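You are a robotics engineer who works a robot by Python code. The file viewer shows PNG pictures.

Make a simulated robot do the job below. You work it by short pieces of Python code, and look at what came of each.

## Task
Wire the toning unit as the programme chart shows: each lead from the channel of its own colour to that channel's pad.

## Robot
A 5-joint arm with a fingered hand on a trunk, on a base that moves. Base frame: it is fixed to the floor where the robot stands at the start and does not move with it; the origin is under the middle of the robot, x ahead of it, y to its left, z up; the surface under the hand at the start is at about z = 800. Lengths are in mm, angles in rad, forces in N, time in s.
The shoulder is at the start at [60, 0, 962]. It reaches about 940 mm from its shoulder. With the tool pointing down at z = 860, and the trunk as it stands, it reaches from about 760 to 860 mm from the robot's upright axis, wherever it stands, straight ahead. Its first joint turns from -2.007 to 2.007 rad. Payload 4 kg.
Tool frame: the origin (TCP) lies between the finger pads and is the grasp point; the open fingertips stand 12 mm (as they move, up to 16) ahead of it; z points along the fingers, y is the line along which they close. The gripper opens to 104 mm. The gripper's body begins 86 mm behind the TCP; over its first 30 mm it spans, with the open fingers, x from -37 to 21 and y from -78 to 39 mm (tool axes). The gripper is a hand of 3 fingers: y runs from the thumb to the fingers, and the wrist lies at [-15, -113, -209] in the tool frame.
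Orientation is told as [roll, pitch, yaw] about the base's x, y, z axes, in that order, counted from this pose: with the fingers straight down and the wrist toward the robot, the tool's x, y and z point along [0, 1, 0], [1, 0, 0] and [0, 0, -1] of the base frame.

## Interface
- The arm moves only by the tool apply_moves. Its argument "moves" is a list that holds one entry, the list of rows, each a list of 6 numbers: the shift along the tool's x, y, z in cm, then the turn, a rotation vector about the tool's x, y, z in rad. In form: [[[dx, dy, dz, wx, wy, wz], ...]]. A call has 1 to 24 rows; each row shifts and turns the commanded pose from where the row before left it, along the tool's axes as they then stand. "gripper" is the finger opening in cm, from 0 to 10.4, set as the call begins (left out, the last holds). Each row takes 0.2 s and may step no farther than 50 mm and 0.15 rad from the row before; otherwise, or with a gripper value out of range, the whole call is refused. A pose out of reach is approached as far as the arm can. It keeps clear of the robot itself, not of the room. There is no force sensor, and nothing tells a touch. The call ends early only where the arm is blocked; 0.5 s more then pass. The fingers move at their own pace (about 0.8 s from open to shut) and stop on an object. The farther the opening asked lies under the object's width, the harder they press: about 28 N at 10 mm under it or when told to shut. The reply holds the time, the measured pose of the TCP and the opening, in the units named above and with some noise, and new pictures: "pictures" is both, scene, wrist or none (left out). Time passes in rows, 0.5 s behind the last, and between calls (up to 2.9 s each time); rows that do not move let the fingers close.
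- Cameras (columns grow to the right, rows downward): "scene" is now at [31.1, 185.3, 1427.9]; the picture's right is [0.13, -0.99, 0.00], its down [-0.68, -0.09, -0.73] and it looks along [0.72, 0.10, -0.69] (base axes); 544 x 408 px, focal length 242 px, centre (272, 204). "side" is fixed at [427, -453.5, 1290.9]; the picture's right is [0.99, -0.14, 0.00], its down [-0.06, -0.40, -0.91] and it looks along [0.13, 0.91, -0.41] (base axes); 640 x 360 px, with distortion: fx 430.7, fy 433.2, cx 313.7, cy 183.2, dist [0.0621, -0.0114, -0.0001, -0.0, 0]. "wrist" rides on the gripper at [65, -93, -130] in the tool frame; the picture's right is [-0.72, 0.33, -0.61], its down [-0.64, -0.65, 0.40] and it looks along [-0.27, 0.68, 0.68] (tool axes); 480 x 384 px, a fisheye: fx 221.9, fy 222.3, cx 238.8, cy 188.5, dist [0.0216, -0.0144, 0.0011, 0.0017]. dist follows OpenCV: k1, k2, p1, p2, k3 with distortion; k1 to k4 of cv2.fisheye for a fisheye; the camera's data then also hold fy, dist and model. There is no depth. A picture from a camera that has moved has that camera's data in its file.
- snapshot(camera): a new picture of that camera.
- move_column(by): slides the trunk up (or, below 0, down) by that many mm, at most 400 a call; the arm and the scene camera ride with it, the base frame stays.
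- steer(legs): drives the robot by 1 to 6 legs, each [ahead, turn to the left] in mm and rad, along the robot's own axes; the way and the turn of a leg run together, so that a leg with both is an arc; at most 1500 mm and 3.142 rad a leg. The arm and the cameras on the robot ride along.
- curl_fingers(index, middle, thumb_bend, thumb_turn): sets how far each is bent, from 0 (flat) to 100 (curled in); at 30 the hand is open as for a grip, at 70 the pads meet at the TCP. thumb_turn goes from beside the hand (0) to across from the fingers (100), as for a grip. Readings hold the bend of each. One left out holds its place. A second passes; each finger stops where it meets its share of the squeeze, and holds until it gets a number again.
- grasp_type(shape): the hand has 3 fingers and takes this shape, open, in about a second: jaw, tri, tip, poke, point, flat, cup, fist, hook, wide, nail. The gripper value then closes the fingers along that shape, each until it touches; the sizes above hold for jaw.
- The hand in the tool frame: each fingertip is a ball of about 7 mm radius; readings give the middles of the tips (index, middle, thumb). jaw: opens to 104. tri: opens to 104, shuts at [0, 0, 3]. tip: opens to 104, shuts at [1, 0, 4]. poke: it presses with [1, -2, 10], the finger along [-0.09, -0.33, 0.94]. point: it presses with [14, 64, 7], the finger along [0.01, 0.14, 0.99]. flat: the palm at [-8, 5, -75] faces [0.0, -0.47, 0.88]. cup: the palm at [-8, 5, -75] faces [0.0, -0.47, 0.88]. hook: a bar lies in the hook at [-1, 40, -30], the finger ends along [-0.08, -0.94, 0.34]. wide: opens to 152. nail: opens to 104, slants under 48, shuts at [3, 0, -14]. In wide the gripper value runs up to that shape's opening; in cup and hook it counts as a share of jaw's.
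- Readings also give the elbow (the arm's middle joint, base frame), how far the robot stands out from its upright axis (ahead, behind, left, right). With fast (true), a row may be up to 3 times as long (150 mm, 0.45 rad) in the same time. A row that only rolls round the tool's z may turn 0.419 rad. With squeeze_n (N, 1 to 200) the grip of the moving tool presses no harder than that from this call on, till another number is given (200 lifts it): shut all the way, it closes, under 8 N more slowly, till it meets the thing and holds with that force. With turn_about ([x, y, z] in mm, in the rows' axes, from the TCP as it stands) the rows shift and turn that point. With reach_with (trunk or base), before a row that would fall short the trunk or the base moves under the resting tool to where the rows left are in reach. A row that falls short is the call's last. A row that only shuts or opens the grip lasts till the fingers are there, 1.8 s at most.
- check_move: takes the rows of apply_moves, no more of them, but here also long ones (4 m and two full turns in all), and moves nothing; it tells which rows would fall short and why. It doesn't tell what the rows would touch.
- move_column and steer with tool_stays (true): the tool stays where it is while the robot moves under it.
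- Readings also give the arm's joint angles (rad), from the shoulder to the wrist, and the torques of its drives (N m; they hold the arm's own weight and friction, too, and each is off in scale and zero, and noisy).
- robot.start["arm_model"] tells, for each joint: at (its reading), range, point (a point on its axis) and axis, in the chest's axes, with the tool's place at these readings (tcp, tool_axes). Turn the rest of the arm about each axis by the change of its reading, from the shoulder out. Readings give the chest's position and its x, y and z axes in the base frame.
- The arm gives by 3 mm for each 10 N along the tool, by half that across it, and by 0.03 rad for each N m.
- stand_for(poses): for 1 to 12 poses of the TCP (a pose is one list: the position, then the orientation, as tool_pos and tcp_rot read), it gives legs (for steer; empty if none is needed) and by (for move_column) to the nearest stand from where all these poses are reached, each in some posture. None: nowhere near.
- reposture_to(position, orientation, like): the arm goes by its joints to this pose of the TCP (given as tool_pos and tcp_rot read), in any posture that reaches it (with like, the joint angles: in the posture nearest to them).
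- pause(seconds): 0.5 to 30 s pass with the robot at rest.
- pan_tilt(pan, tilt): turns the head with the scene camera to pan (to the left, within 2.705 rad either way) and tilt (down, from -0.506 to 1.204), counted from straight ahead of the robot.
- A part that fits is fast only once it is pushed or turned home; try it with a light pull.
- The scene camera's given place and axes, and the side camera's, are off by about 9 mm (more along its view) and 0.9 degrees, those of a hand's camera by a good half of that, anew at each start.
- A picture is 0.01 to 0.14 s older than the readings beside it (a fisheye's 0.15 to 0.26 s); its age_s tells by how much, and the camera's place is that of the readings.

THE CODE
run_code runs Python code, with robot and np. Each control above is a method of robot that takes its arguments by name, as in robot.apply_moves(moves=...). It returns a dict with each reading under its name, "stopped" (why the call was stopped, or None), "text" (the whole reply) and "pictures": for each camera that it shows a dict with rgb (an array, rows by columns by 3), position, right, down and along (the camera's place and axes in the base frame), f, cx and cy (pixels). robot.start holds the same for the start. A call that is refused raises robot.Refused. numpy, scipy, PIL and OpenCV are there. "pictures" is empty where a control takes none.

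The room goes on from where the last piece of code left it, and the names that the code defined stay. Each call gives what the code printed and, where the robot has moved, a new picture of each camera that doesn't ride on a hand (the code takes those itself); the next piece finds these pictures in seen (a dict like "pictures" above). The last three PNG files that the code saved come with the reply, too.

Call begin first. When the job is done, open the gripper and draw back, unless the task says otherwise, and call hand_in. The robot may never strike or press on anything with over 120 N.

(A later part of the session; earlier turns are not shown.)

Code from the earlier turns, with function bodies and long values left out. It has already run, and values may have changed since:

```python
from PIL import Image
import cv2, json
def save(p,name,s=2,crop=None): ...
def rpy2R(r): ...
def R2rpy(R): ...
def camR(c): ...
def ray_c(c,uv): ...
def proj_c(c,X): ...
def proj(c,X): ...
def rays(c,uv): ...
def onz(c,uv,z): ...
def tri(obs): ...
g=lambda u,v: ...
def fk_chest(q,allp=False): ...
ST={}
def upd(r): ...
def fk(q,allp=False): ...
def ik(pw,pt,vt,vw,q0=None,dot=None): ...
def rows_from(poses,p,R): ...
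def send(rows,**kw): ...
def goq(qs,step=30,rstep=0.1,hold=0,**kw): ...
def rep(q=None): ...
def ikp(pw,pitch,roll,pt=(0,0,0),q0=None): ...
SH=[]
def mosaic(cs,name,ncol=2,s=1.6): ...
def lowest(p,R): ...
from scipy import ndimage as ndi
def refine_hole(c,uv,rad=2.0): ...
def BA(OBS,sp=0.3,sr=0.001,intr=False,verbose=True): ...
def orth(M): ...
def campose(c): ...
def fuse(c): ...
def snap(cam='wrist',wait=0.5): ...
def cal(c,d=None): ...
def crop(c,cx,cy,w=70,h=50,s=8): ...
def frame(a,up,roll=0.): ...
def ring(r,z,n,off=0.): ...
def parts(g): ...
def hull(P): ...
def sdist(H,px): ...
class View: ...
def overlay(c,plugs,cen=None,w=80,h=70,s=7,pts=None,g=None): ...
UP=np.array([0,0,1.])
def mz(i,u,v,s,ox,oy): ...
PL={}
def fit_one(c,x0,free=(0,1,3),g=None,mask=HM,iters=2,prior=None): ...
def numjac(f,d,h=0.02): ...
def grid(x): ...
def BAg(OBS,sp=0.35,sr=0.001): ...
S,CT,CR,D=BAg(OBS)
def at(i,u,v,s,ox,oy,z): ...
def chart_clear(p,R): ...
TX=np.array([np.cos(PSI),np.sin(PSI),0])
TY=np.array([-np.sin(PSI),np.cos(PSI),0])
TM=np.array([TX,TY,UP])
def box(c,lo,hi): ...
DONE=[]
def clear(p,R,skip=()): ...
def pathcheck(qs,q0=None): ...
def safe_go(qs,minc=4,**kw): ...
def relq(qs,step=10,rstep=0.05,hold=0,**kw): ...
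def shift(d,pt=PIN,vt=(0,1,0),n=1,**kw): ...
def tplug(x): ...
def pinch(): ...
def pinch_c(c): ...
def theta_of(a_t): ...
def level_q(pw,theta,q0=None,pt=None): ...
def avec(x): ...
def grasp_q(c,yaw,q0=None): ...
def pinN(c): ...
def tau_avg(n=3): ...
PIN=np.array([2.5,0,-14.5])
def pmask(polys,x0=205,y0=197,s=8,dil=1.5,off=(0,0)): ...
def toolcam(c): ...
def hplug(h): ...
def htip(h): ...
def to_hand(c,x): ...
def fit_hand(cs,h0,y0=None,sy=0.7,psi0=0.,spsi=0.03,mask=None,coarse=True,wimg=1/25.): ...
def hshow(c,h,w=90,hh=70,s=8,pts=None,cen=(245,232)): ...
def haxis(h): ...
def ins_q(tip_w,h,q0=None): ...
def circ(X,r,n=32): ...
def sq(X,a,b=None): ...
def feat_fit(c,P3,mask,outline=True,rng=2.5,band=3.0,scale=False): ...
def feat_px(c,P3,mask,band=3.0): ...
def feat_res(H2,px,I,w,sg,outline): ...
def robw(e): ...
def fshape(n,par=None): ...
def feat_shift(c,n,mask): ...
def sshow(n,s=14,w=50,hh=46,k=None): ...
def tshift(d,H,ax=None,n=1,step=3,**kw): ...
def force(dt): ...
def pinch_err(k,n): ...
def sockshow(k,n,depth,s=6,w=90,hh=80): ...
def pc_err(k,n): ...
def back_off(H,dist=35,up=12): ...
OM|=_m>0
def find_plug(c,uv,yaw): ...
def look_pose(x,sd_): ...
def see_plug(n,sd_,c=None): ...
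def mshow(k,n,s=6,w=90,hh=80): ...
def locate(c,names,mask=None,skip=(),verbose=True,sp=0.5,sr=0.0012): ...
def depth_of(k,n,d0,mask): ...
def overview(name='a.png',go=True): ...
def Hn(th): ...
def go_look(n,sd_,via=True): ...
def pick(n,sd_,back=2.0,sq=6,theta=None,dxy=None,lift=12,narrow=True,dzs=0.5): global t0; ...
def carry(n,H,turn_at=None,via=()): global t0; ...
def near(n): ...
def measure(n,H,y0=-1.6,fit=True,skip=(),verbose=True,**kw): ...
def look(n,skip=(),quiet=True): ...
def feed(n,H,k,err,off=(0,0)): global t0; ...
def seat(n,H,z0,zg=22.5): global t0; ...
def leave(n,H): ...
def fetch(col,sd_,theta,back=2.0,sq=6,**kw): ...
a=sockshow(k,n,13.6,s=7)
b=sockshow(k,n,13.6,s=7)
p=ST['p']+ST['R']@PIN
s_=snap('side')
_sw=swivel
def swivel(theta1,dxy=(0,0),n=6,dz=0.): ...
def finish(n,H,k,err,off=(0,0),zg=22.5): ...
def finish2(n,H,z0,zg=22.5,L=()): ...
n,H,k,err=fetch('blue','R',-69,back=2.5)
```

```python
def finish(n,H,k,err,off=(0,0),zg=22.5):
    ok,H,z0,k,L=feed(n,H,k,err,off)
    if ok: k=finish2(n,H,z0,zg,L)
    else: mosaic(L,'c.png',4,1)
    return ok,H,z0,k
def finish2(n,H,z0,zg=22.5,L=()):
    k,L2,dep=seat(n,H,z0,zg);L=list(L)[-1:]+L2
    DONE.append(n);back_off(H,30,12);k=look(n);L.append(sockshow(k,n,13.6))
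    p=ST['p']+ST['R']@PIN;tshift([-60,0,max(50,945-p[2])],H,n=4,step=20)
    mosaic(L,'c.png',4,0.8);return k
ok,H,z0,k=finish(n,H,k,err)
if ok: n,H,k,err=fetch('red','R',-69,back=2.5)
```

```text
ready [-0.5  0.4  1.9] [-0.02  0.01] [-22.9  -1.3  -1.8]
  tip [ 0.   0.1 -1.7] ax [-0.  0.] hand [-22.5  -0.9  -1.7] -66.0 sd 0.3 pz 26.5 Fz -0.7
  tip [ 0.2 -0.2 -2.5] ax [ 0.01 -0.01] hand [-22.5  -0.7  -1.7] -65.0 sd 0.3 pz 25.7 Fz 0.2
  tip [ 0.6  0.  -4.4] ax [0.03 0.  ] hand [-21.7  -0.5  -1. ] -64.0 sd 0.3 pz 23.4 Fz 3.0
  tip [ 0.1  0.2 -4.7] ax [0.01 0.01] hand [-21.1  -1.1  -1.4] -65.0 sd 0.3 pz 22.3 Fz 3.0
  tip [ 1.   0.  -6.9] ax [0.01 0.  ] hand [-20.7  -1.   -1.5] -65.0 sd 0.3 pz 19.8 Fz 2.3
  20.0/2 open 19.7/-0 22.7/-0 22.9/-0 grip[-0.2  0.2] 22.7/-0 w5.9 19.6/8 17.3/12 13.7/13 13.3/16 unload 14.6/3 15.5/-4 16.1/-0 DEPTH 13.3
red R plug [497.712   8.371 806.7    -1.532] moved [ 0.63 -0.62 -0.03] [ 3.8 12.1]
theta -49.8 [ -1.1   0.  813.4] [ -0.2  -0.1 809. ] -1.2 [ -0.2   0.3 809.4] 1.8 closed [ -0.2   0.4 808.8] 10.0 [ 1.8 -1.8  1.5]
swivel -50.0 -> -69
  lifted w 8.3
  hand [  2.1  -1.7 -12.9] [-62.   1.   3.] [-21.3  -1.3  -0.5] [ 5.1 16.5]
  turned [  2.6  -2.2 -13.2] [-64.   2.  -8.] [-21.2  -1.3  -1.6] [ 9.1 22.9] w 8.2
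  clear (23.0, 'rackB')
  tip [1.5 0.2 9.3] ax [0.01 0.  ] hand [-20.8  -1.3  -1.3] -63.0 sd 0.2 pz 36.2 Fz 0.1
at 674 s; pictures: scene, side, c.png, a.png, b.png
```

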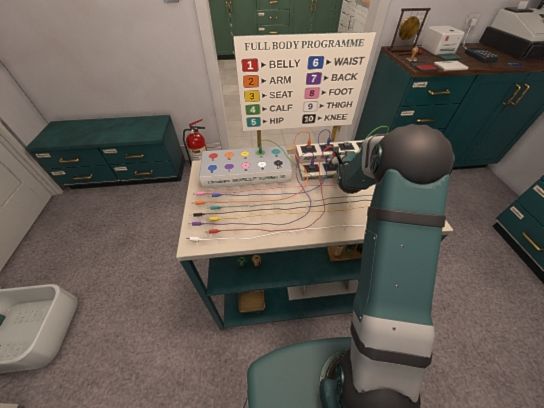

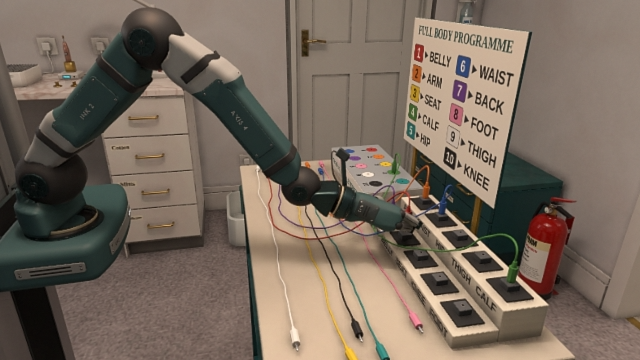

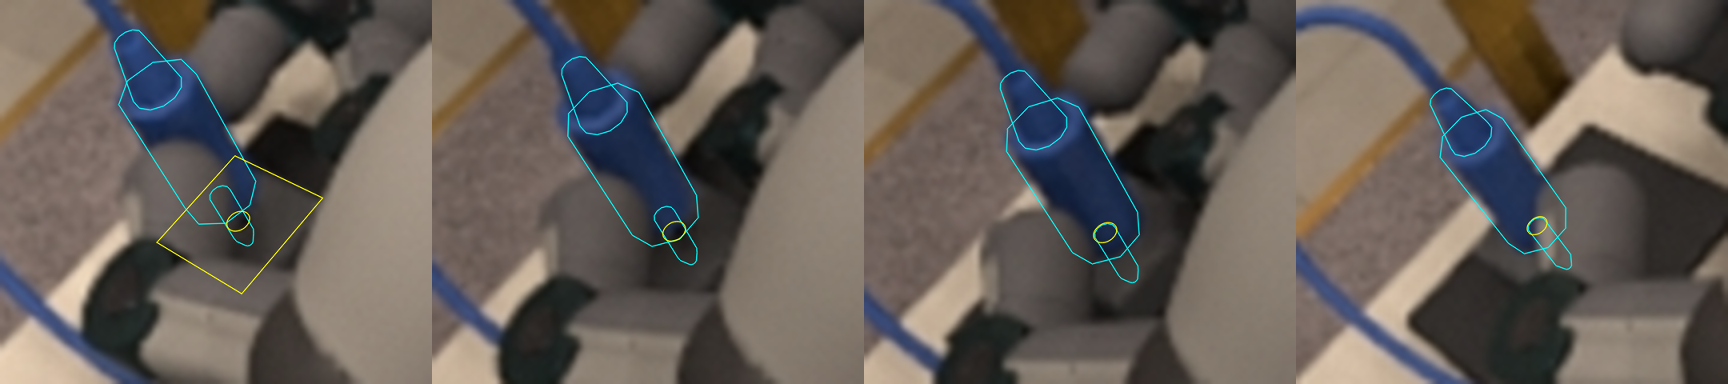

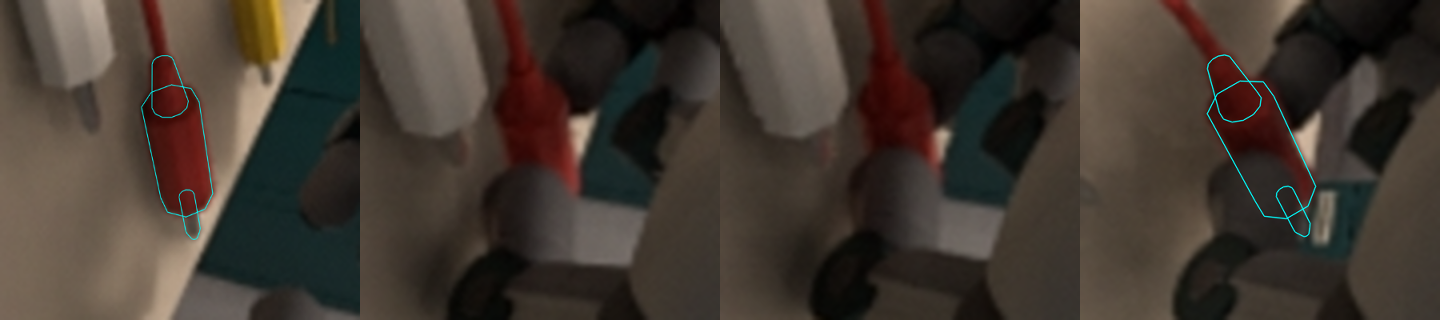

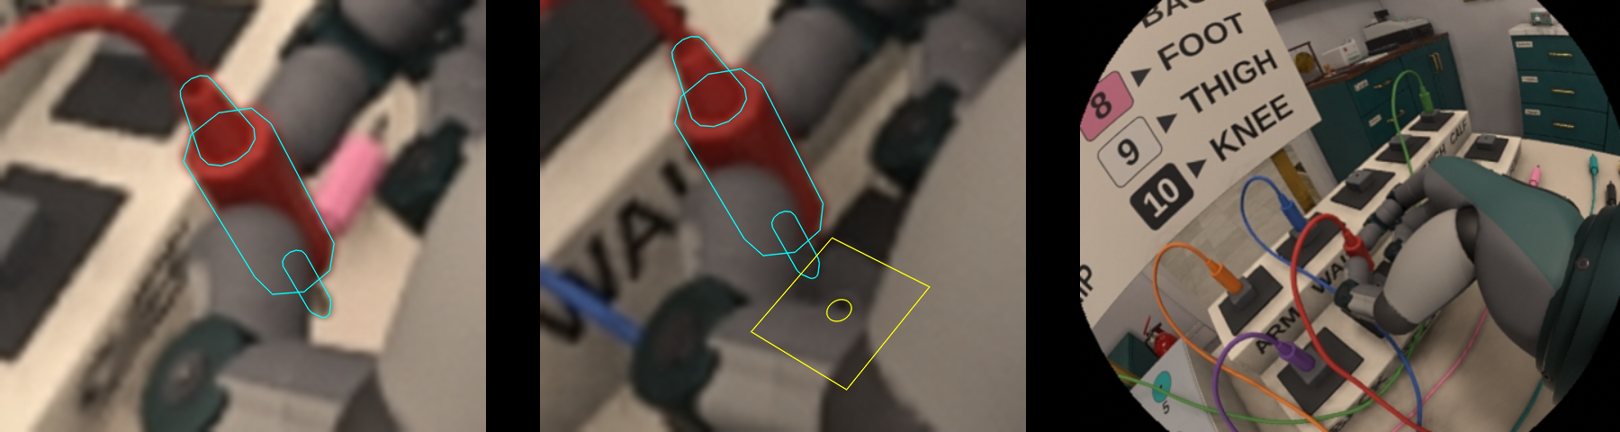

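```python
ok,H,z0,k=finish(n,H,k,err)
if ok: n,H,k,err=fetch('teal','R',-70,back=2.5)
```

```text
ready [-0.3 -0.4  2. ] [-0.01  0.01] [-21.5  -1.2  -0.8]
  tip [-0.3 -0.1 -0.7] ax [-0.01  0.01] hand [-21.3  -1.3  -1.1] -64.0 sd 0.2 pz 26.8 Fz -0.3
  tip [-0.4  0.3 -3.2] ax [-0.01  0.02] hand [-21.   -1.5  -1. ] -63.0 sd 0.2 pz 24.0 Fz 1.4
  tip [-0.3  0.1 -4.6] ax [-0.01  0.01] hand [-20.9  -1.2  -0.9] -64.0 sd 0.2 pz 22.5 Fz 3.4
  tip [-0.7  0.1 -5.3] ax [0.02 0.02] hand [-20.5  -1.2  -0.4] -62.0 sd 0.2 pz 21.8 Fz 3.6
  tip [-0.6 -0.4 -7.2] ax [0.01 0.01] hand [-20.3  -1.   -0.9] -63.0 sd 0.2 pz 19.5 Fz 3.3
  19.5/3 18.0/5 open 19.3/-1 22.3/-0 22.2/-0 grip[-0.1  0.4] 22.9/-3 w6.2 20.1/6 15.7/9 13.9/11 13.4/17 unload 15.3/2 15.6/-3 14.5/-0 DEPTH 12.1
teal R plug [593.641  15.902 806.7    -1.482] moved [-0.95  1.12  0.02] [2.9 5.2]
theta -53.6 [  0.5  -0.3 814. ] [ -0.1   0.6 808.7] 1.1 closed [ -0.3   0.8 808.9] 9.7 [-0.1 -0.2  0.4]
swivel -53.7 -> -70
  lifted w 9.6
  hand [  1.9  -1.7 -12.9] [-62.  -0.  -2.] [-21.4  -1.7  -0.3] [ 3.9 11.9]
  turned [  2.1  -2.2 -13.7] [-63.   2.  -3.] [-21.5  -1.5  -1.9] [ 7.3 20.7] w 9.6
  clear (28.9, 'chart')
  tip [3.7 0.3 7.2] ax [0.03 0.  ] hand [-21.4  -0.7  -0.6] -62.0 sd 0.3 pz 35.0 Fz 0.7
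at 743 s; pictures: scene, side, c.png, a.png, b.png
```

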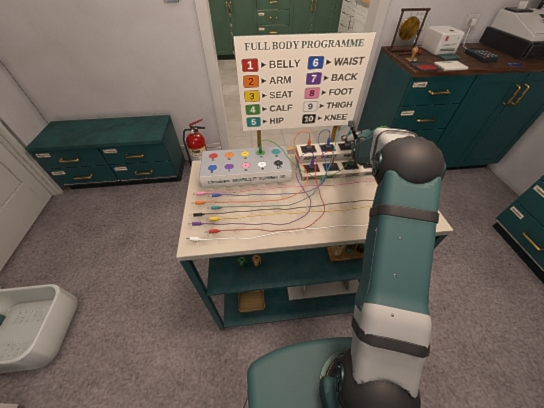

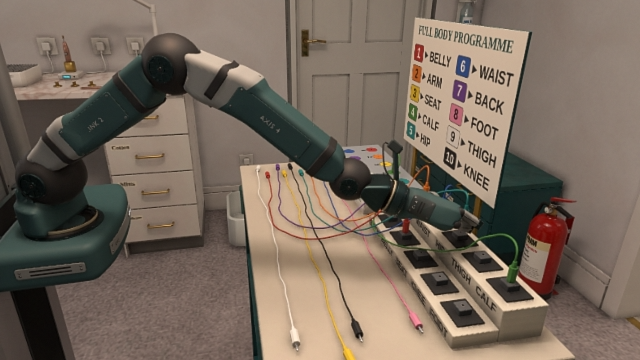

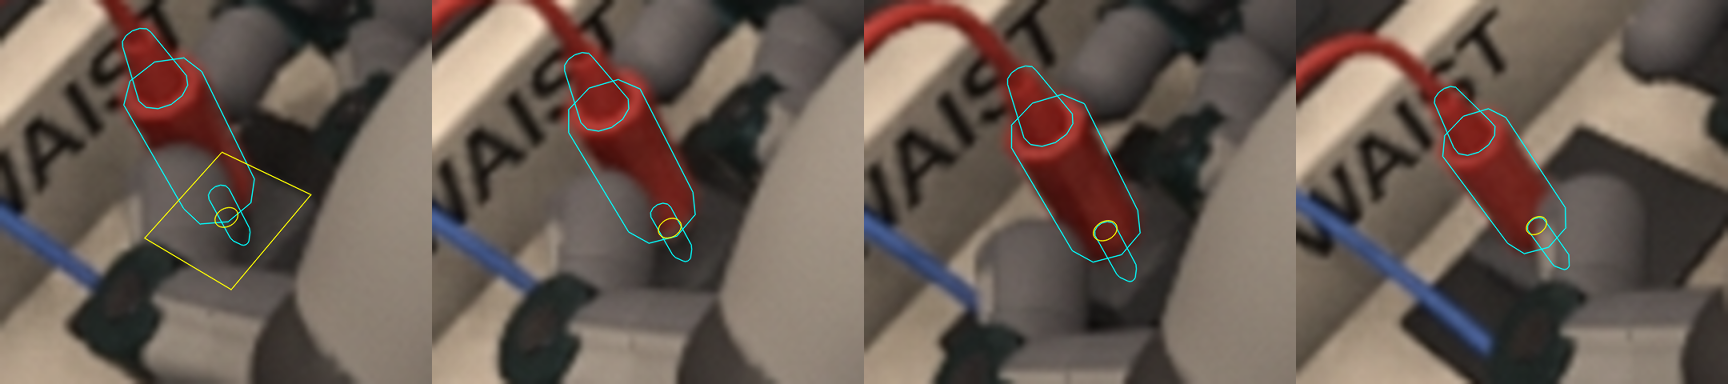

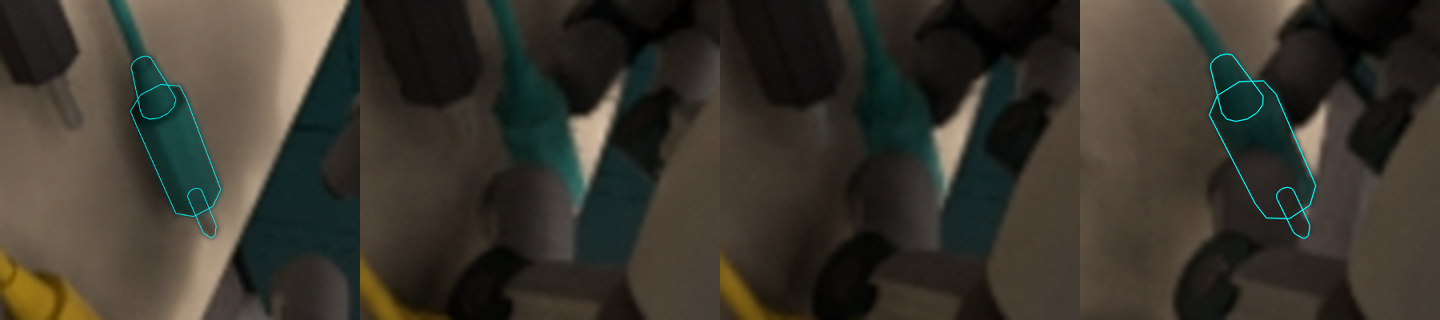

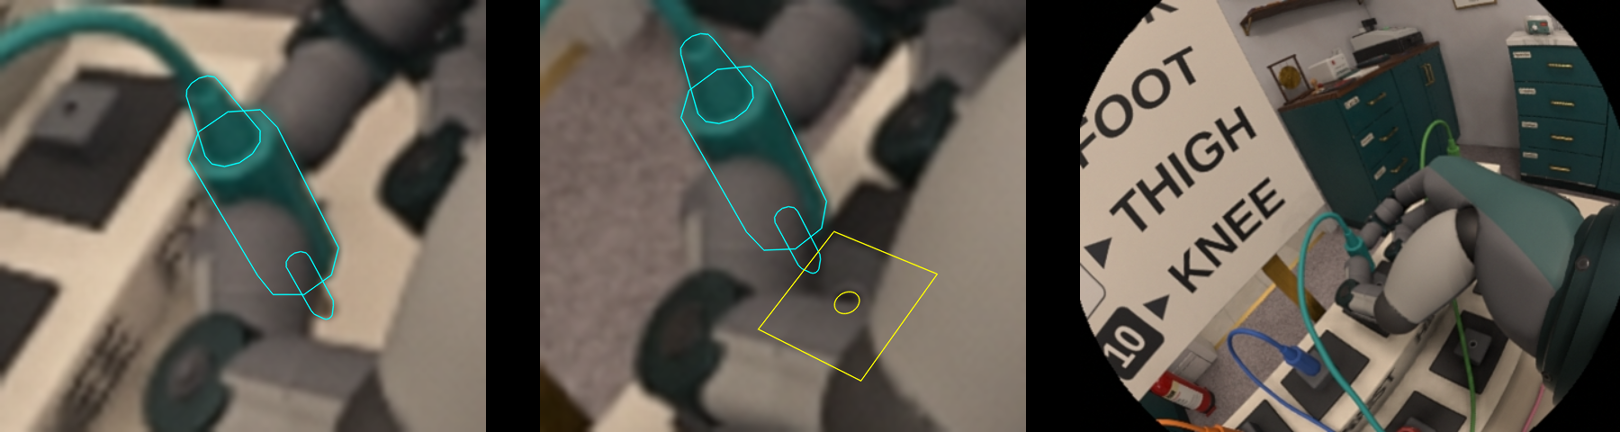

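```python
ok,H,z0,k=finish(n,H,k,err)
def peek(n,name='a.png',off=(30,-70,80),pitch=0.75,roll=0.3):
    safe_go([ikp(np.r_[min(ST['p'][0],640),ST['p'][1],max(960,ST['p'][2])],pitch,roll)[0],ikp(np.r_[S[n][0]-70+off[0],S[n][1]+off[1],max(955,S[n][2]+off[2])],pitch,roll)[0]],minc=10)
    k=snap();uv=proj(cal(k),S[n])[0];im=overlay(cal(k),[],cen=uv,w=130,h=110,s=5,pts=[circ(S[n],7)])
    mosaic([cv2.resize(k['rgb'],(688,550)),im],name,2,1);return k
if ok: peek('SEAT')
```

```text
ready [-0.1  0.2  3. ] [-0. -0.] [-21.9  -1.2  -0.8]
  tip [-0.1  0.4 -0.9] ax [-0.02  0.  ] hand [-22.2  -1.6  -1.3] -64.0 sd 0.3 pz 27.3 Fz 0.3
  tip [ 0.8 -0.1 -2.8] ax [-0.01  0.01] hand [-20.9  -1.6  -0.6] -63.0 sd 0.3 pz 24.5 Fz 2.1
  tip [ 0.6  0.  -3.2] ax [-0.01  0.02] hand [-20.   -1.7  -0.9] -63.0 sd 0.3 pz 23.1 Fz 2.2
  tip [ 0.8 -0.3 -4.7] ax [-0.02 -0.  ] hand [-19.6  -1.1  -0.7] -63.0 sd 0.3 pz 21.5 Fz 2.7
  tip [-0.1 -0.2 -7.5] ax [-0.03  0.01] hand [-19.9  -1.6  -1.1] -64.0 sd 0.3 pz 18.8 Fz 2.2
  18.8/3 open 20.6/0 23.2/1 21.7/-1 grip[0.1 0.5] 21.9/-1 w6.2 19.2/7 16.1/11 12.1/10 11.9/15 11.3/19 unload 12.0/3 13.9/-6 12.7/-0 DEPTH 13.3
at 782 s; pictures: scene, side, c.png, a.png
```

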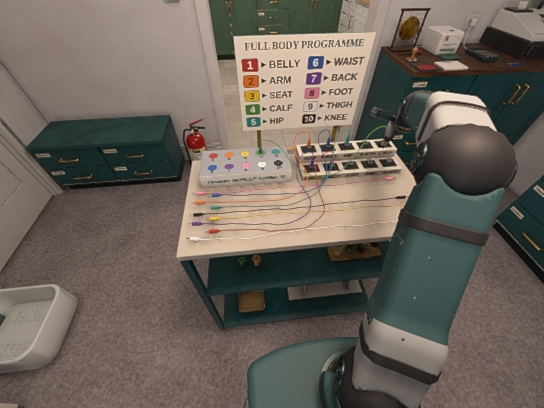

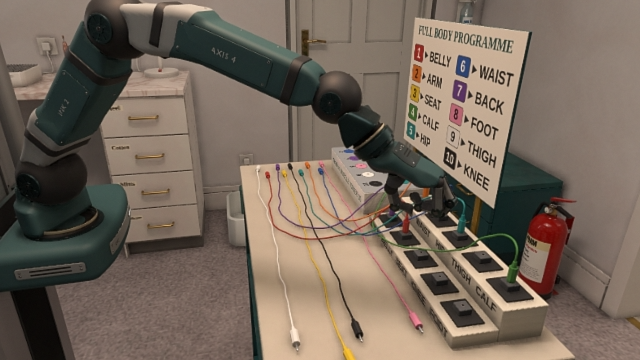

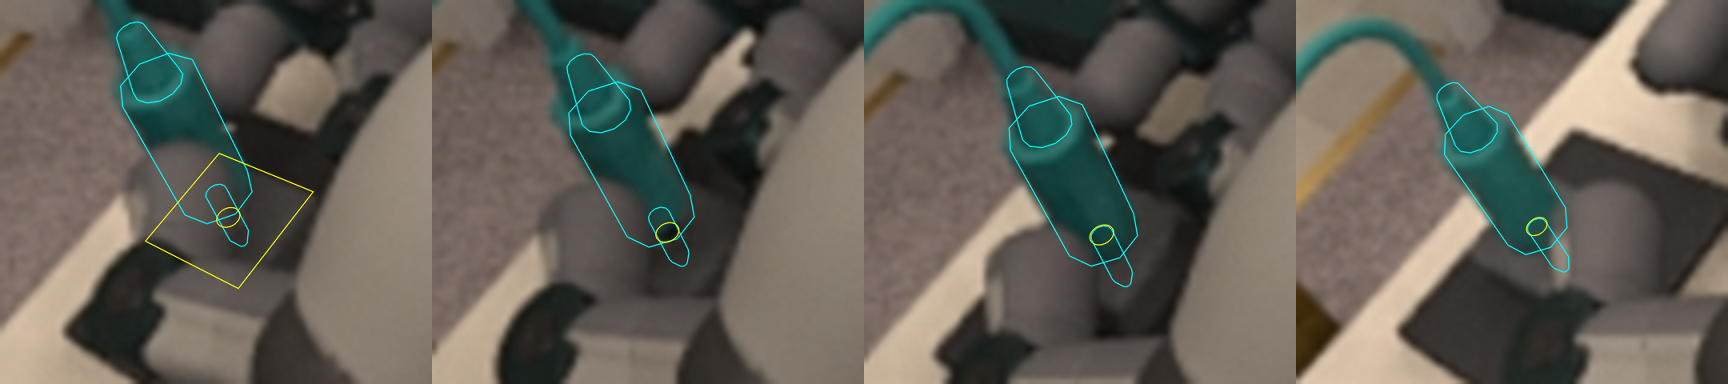

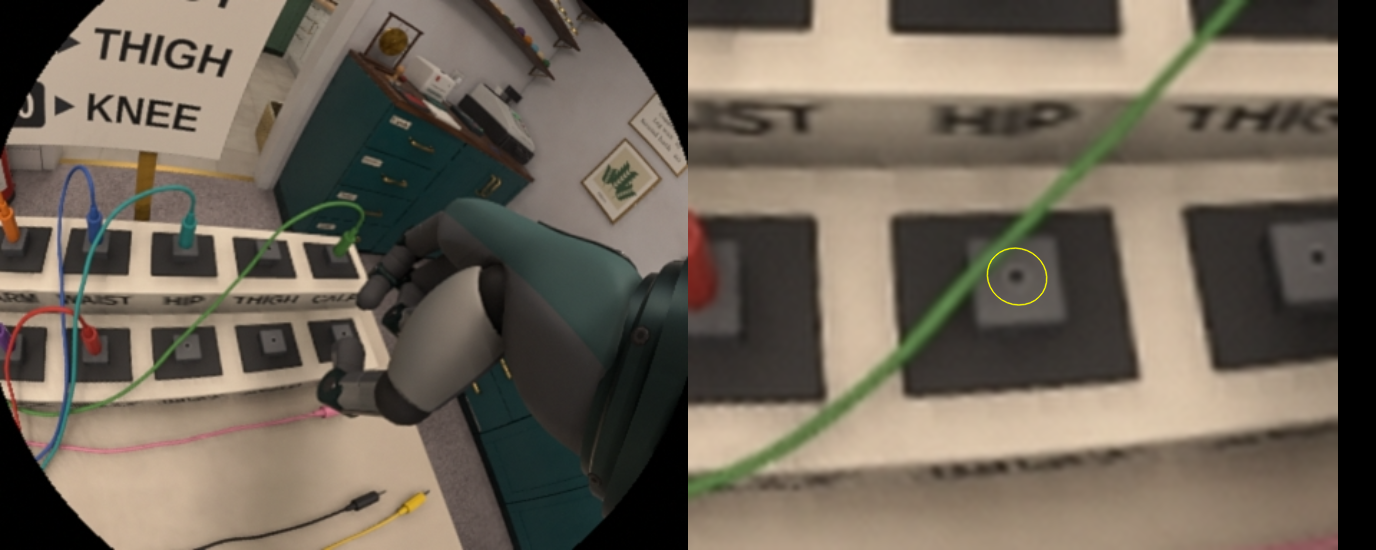

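```python
def greenness(c):
    I=c['rgb'].astype(float);return np.clip((I[...,1]-np.maximum(I[...,0],I[...,2]))/(I.sum(2)/3+15),0,None)
def cable3d(views,cen,score,half=(45,45),zr=(-12,45),st=1.5):
    xs=np.arange(-half[0],half[0],st);ys=np.arange(-half[1],half[1]+1,15.);zs=np.arange(*zr,st);out=[]
    sm=[ndi.gaussian_filter(score(c),1.0) for c in views]
    for y in ys:
        X,Z=np.meshgrid(xs,zs);Pw=cen+X.reshape(-1,1)*TX+y*TY+Z.reshape(-1,1)*UP;v=1
        for c,s in zip(views,sm): uv=proj(c,Pw);v=v*ndi.map_coordinates(s,[uv[:,1],uv[:,0]],order=1)
        i=v.argmax();out.append((y,X.ravel()[i],Z.ravel()[i],round(v[i]**(1/len(views)),2)))
    return np.array(out)
kA=SH[-1];safe_go([ikp(np.array([700,230,975.]),0.6,-0.3)[0]]);kB=snap()
safe_go([ikp(np.array([700,70,960.]),0.6,0.0)[0]]);kC=snap()
print(cable3d([cal(kA),cal(kB),cal(kC)],S['SEAT'],greenness))
print(cable3d([cal(kA),cal(kC)],S['THIGH'],greenness,zr=(-12,80)))
mosaic([overlay(cal(k),[],cen=proj(cal(k),S['SEAT'])[0],w=170,h=130,s=4,pts=[circ(S['SEAT'],7),circ(S['THIGH'],7)]) for k in(kB,kC)],'a.png',2,1)
```

```text
[[-45.    43.5   36.     0.14]
 [-30.    34.5   12.     0.18]
 [-15.    21.    10.5    0.15]
 [  0.     9.     4.5    0.27]
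 [ 15.    -3.    -4.5    0.29]
 [ 30.   -16.5   -7.5    0.18]
 [ 45.   -25.5  -12.     0.12]]
[[-45.   -10.5   75.     0.37]
 [-30.    24.    25.5    0.28]
 [-15.    -6.    55.5    0.29]
 [  0.    -9.    40.5    0.25]
 [ 15.   -13.5    1.5    0.31]
 [ 30.   -34.5    7.5    0.17]
 [ 45.   -43.5  -12.     0.17]]
at 787 s; pictures: scene, side, a.png
```

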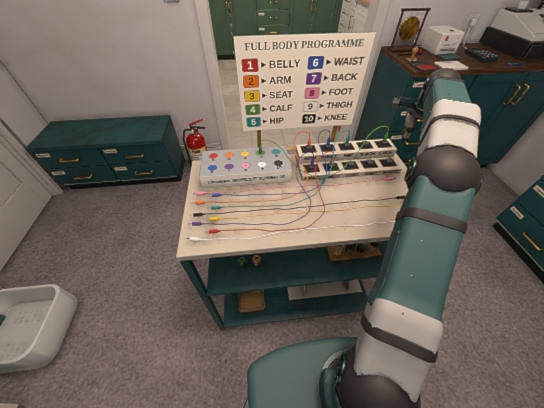

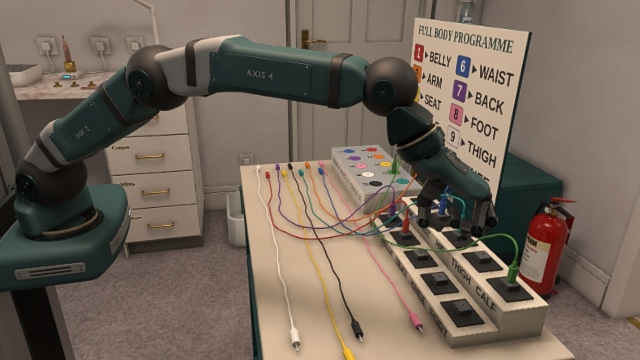

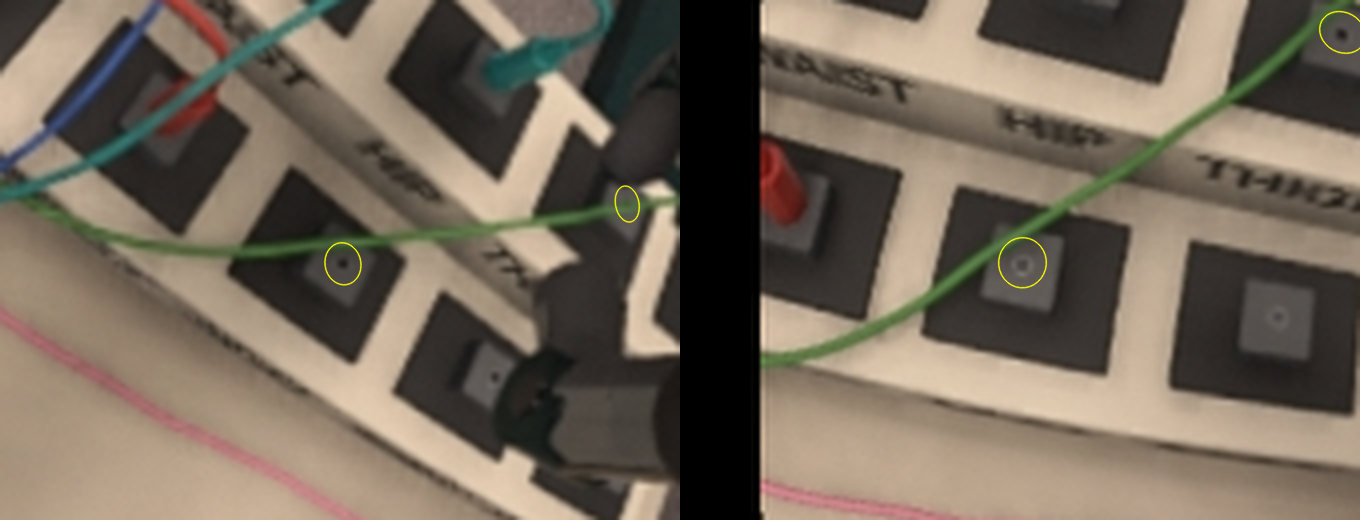

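```python
r=upd(robot.grasp_type(shape='point'));print(r['fingertips'],r['bend']);IT=np.array(r['fingertips'][0])
def Tq(n,x,y,z,pitch=0.75,roll=0.0): 
    q,e=ikp(S[n]+x*TX+y*TY+z*UP,pitch,roll,pt=IT);assert e<0.5;return q
def tipnow(n): k=snap();return k,TM@(k['p']+k['R']@IT-S[n])
goq([Tq('SEAT',-20,-40,130),Tq('SEAT',5,-28,60),Tq('SEAT',6,-28,25)],step=15);k,e=tipnow('SEAT');print(e);t0=tau_avg(2)
def fmove(d,n=1): shift(TM.T@np.array(d,float),pt=IT,vt=(0,0,1),n=n,step=5)
fmove(np.array([7,-27,8])-e);k,e=tipnow('SEAT');print(e,force(k['tau']-t0))
fmove(np.array([24,-11,8])-e,3);k1,e=tipnow('SEAT');print(e,force(k1['tau']-t0))
fmove([-12,-12,0],2);fmove([-10,-5,70],4)
goq([ikp(np.array([680,140,955.]),0.75,0.3)[0]]);k=snap()
mosaic([overlay(cal(c),[],cen=proj(cal(c),S['SEAT'])[0],w=150,h=110,s=4,pts=[circ(S['SEAT'],7),circ(S['THIGH'],7)]) for c in(k1,k)],'a.png',2,1)
```

```text
[[12.9, 63.2, 0.6], [-9.1, -8.5, -52.1], [19.4, 34.1, -28.1]] [28.0, 96.0, 96.0, 56.0]
[  6.432 -26.7    26.594]
[  6.895 -27.759   8.926] [ 0.514 -0.845 -0.726]
[ 23.179 -11.901   8.396] [ 1.09  -1.424 -1.435]
at 805 s; pictures: scene, side, a.png
```

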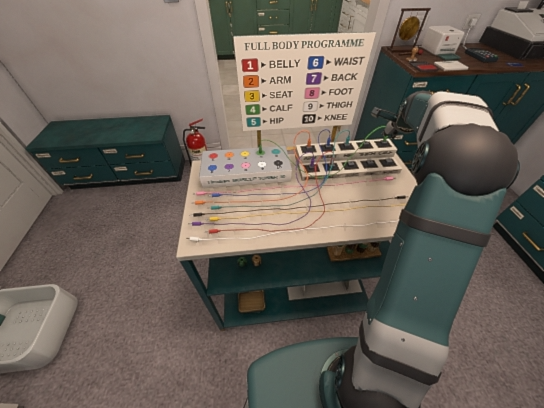

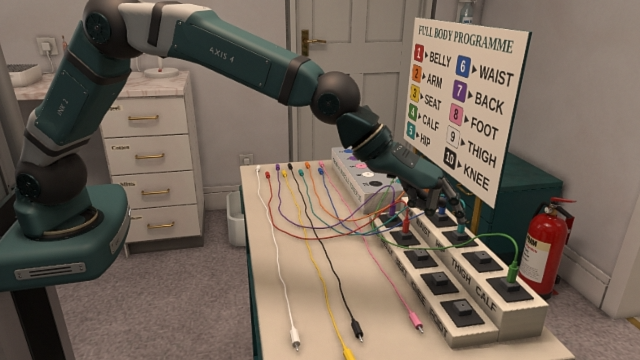

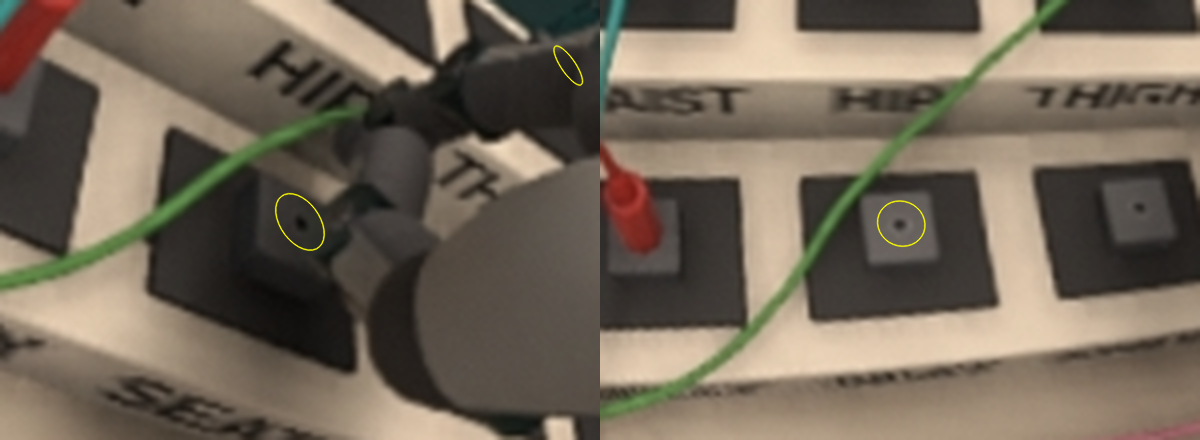

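```python
goq([ikp(np.array([600,120,960.]),0.75,0.3)[0]]);upd(robot.grasp_type(shape='nail'));send([[0.]*6]*4,gripper=2.0,squeeze_n=6)
n,H,k,err=fetch('yellow','R',-70,back=2.5)
```

```text
yellow R plug [543.219  13.947 806.7    -1.414] moved [-2.75  2.6   0.09] [4.1 7.7]
theta -42.9 [ -1.3  -0.7 814.6] [  0.2   0.  808.6] -0.3 [  0.1   0.4 808. ] 3.5 closed [  0.2   0.5 808.3] 8.7 [0.8 0.1 3.4]
swivel -43.1 -> -70
  lifted w 7.5
  hand [ -0.6  -1.6 -11.1] [-58.  -1.   1.] [-23.   -1.9   2.9] [ 5.9 18.3]
  turned [  0.3  -1.7 -11.3] [-63.   0.  -4.] [-23.2  -1.4   0.7] [ 7.7 17.5] w 8.3
  clear (28.3, 'rackB')
  tip [-0.4  2.1 11.8] ax [0.02 0.01] hand [-22.4  -1.7   0.3] -62.0 sd 0.2 pz 40.9 Fz 0.4
at 843 s; pictures: scene, side, a.png, b.png
```

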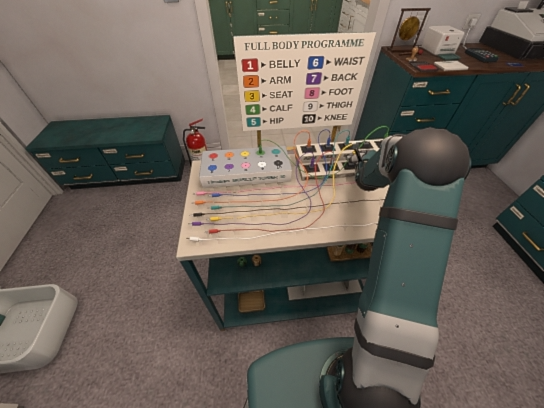

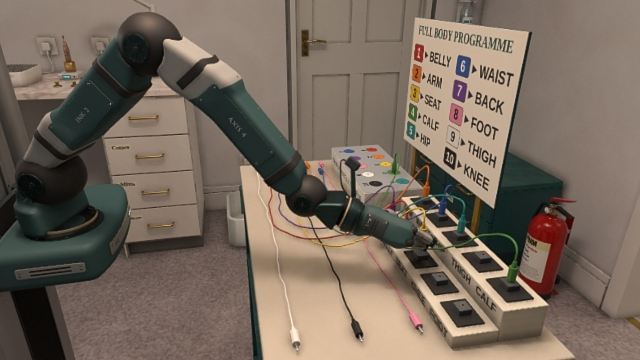

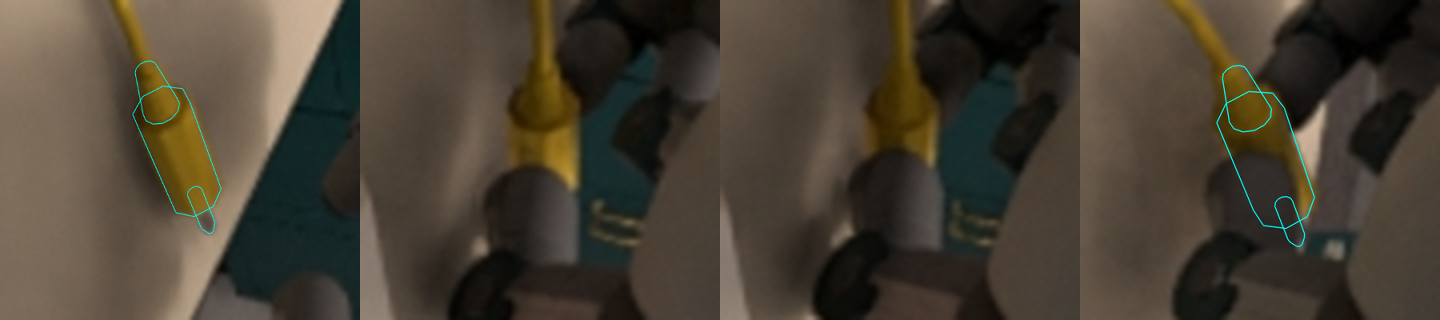

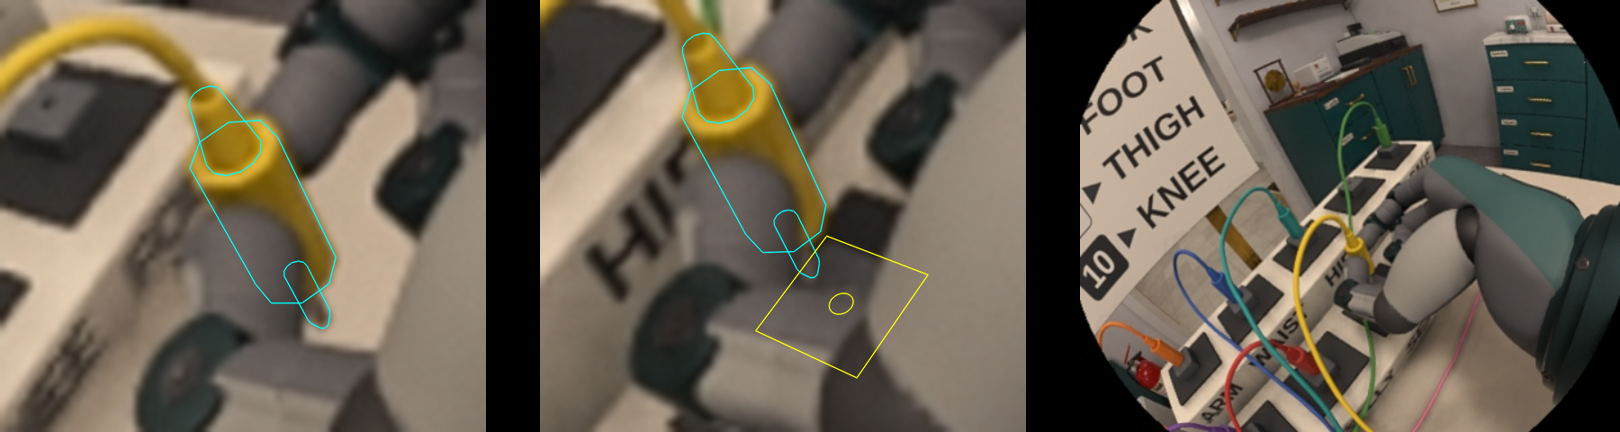

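```python
ok,H,z0,k=finish(n,H,k,err)
if ok:
    safe_go([ikp(np.array([560,400,1000.]),0.7,0.0)[0],ikp(np.array([660,470,975.]),0.55,0.2)[0]]);kA=snap()
    safe_go([ikp(np.array([590,640,930.]),0.6,0.0)[0]]);kB=snap()
    mosaic([kA,kB],'a.png',2,1.8)
```

```text
ready [-0.2  0.4  2.5] [ 0.   -0.01] [-23.6  -1.4  -0.2]
  tip [ 0.6 -0.1 -0.6] ax [-0.02 -0.  ] hand [-23.5  -1.7  -0.6] -64.0 sd 0.3 pz 29.1 Fz -0.8
  tip [-0.5  0.2 -2. ] ax [-0.04  0.01] hand [-23.3  -2.5  -1.6] -65.0 sd 0.2 pz 27.1 Fz -0.3
  tip [-0.7  0.4 -2.3] ax [-0.04  0.02] hand [-22.8  -2.7  -1.6] -65.0 sd 0.2 pz 26.2 Fz 1.8
  tip [-0.6  0.1 -3.2] ax [-0.02 -0.02] hand [-22.2  -1.9  -2.1] -65.0 sd 0.2 pz 24.6 Fz 2.6
  tip [-0.8  0.1 -5.3] ax [-0.04 -0.01] hand [-22.3  -2.1  -2.8] -65.0 sd 0.2 pz 22.3 Fz 2.6
  tip [-0.5 -0.3 -6.6] ax [-0.02 -0.02] hand [-22.3  -1.7  -2.3] -65.0 sd 0.2 pz 21.2 Fz 3.2
  21.2/3 open 22.2/-1 22.2/-2 grip[ 0.4 -0.5] 21.8/0 w7.1 18.0/8 13.9/10 13.7/16 12.7/19 unload 13.9/1 15.8/-5 14.1/0 DEPTH 13.9
at 885 s; pictures: scene, side, c.png, a.png
```

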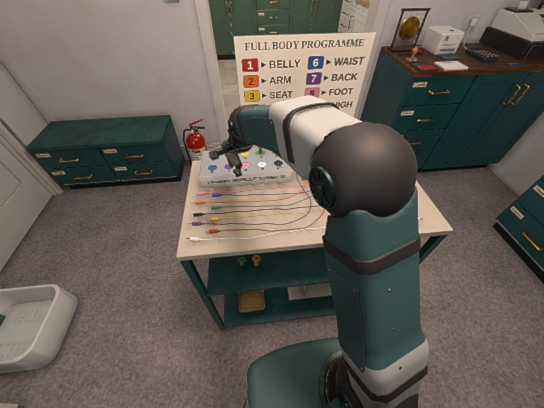

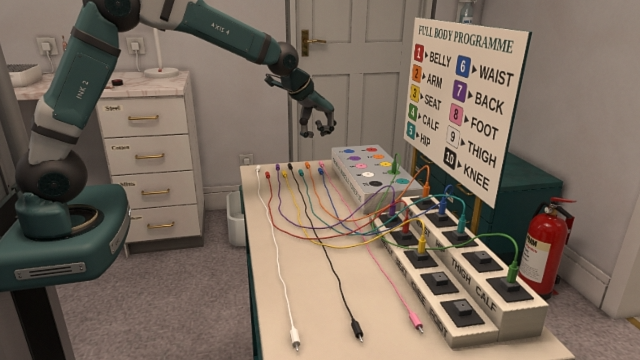

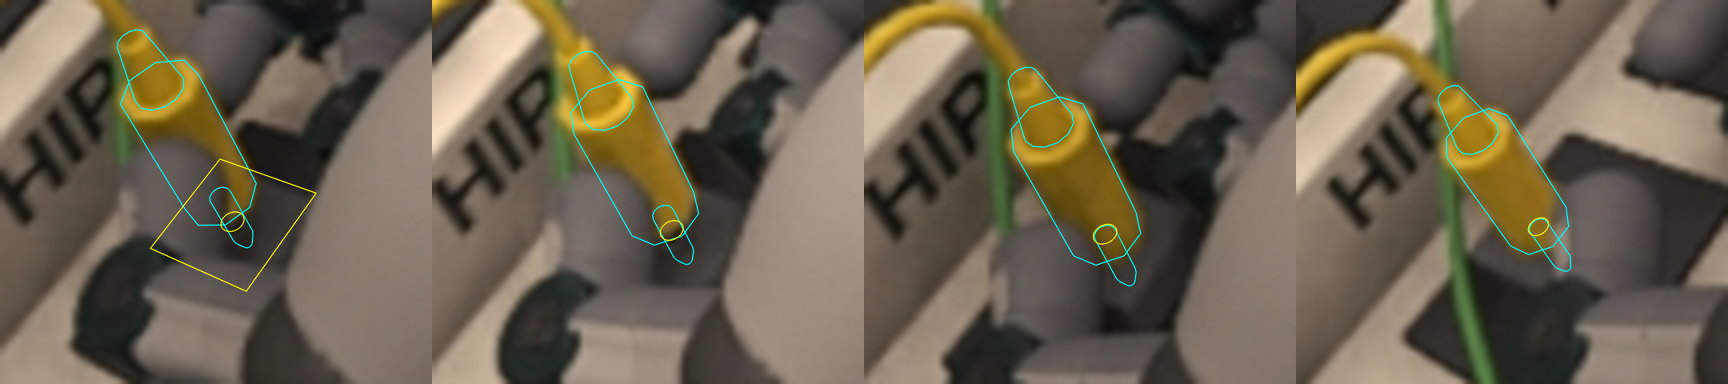

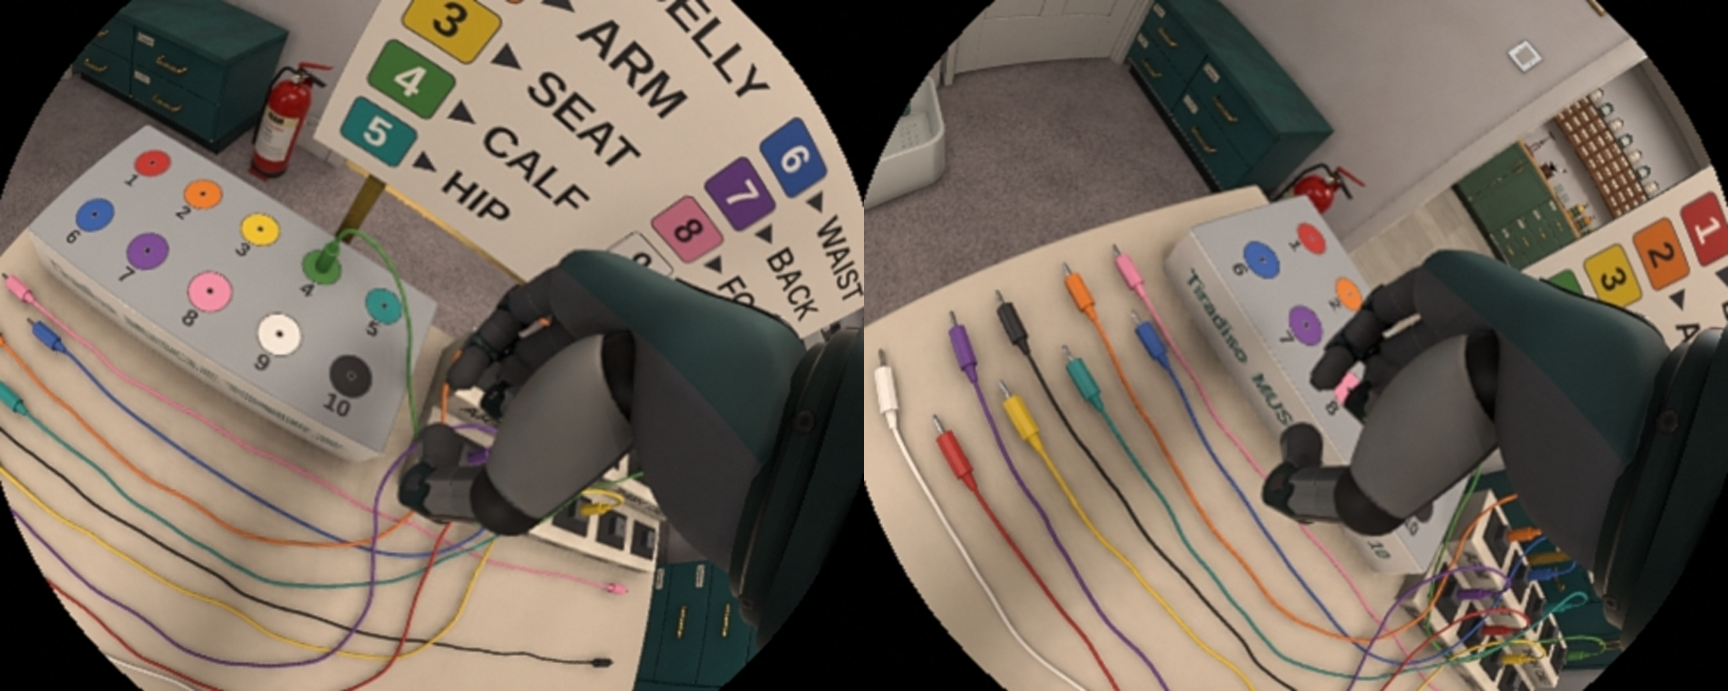

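```python
for col,(u,v) in dict(white=(886,386),red=(953,454),purple=(963,346),yellow=(1021,415),black=(1012,323),teal=(1083,380),orange=(1080,291),blue=(1152,341),pink=(1129,270)).items():
    PL[col,'L']['x']=find_plug(kB,((u-864+.5)/1.8-.5,(v+.5)/1.8-.5),1.6);see_plug(col,'L',kB)
safe_go([ikp(np.array([700,500,985.]),0.7,0.0)[0],ikp(np.array([730,400,985.]),0.7,-0.2)[0]]);kC=snap()
print(cable3d([cal(kA),cal(kC)],S['teal'],greenness,half=(60,45),zr=(0,90)))
Image.fromarray(overlay(cal(kC),[],cen=proj(cal(kC),S['teal'])[0],w=170,h=130,s=4,pts=[circ(S['teal'],7)])).save('a.png')
```

```text
white L plug [426.16  765.625 806.7     1.385] moved [-1.16 -2.57 -0.21] [ 4.3 11.6]
red L plug [452.563 712.417 806.7     1.63 ] moved [ 0.38 -0.57  0.03] [ 4.  11.1]
purple L plug [485.022 769.373 806.7     1.538] moved [-0.95 -0.69 -0.06] [3.6 7.8]
yellow L plug [501.708 713.413 806.7     1.634] moved [-1.02 -0.99  0.03] [4.1 8.5]
black L plug [522.545 771.186 806.7     1.631] moved [-0.32 -0.14  0.03] [3.4 7.6]
teal L plug [550.302 717.042 806.7     1.624] moved [-0.1   0.59  0.02] [3.2 7. ]
orange L plug [576.335 774.51  806.7     1.623] moved [-1.29 -0.79  0.02] [3.7 7.8]
blue L plug [609.059 721.233 806.7     1.613] moved [-0.94  0.98  0.01] [4.2 9. ]
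pink L plug [620.083 777.08  806.7     1.617] moved [-1.39 -1.39  0.02] [3.6 7.6]
[[-45.   -54.     0.     0.11]
 [-30.   -42.    18.     0.16]
 [-15.   -24.    31.5    0.21]
 [  0.   -16.5   45.     0.17]
 [ 15.    -7.5   51.     0.16]
 [ 30.    -3.    55.5    0.16]
 [ 45.   -25.5   34.5    0.31]]
at 888 s; pictures: scene, side, a.png
```

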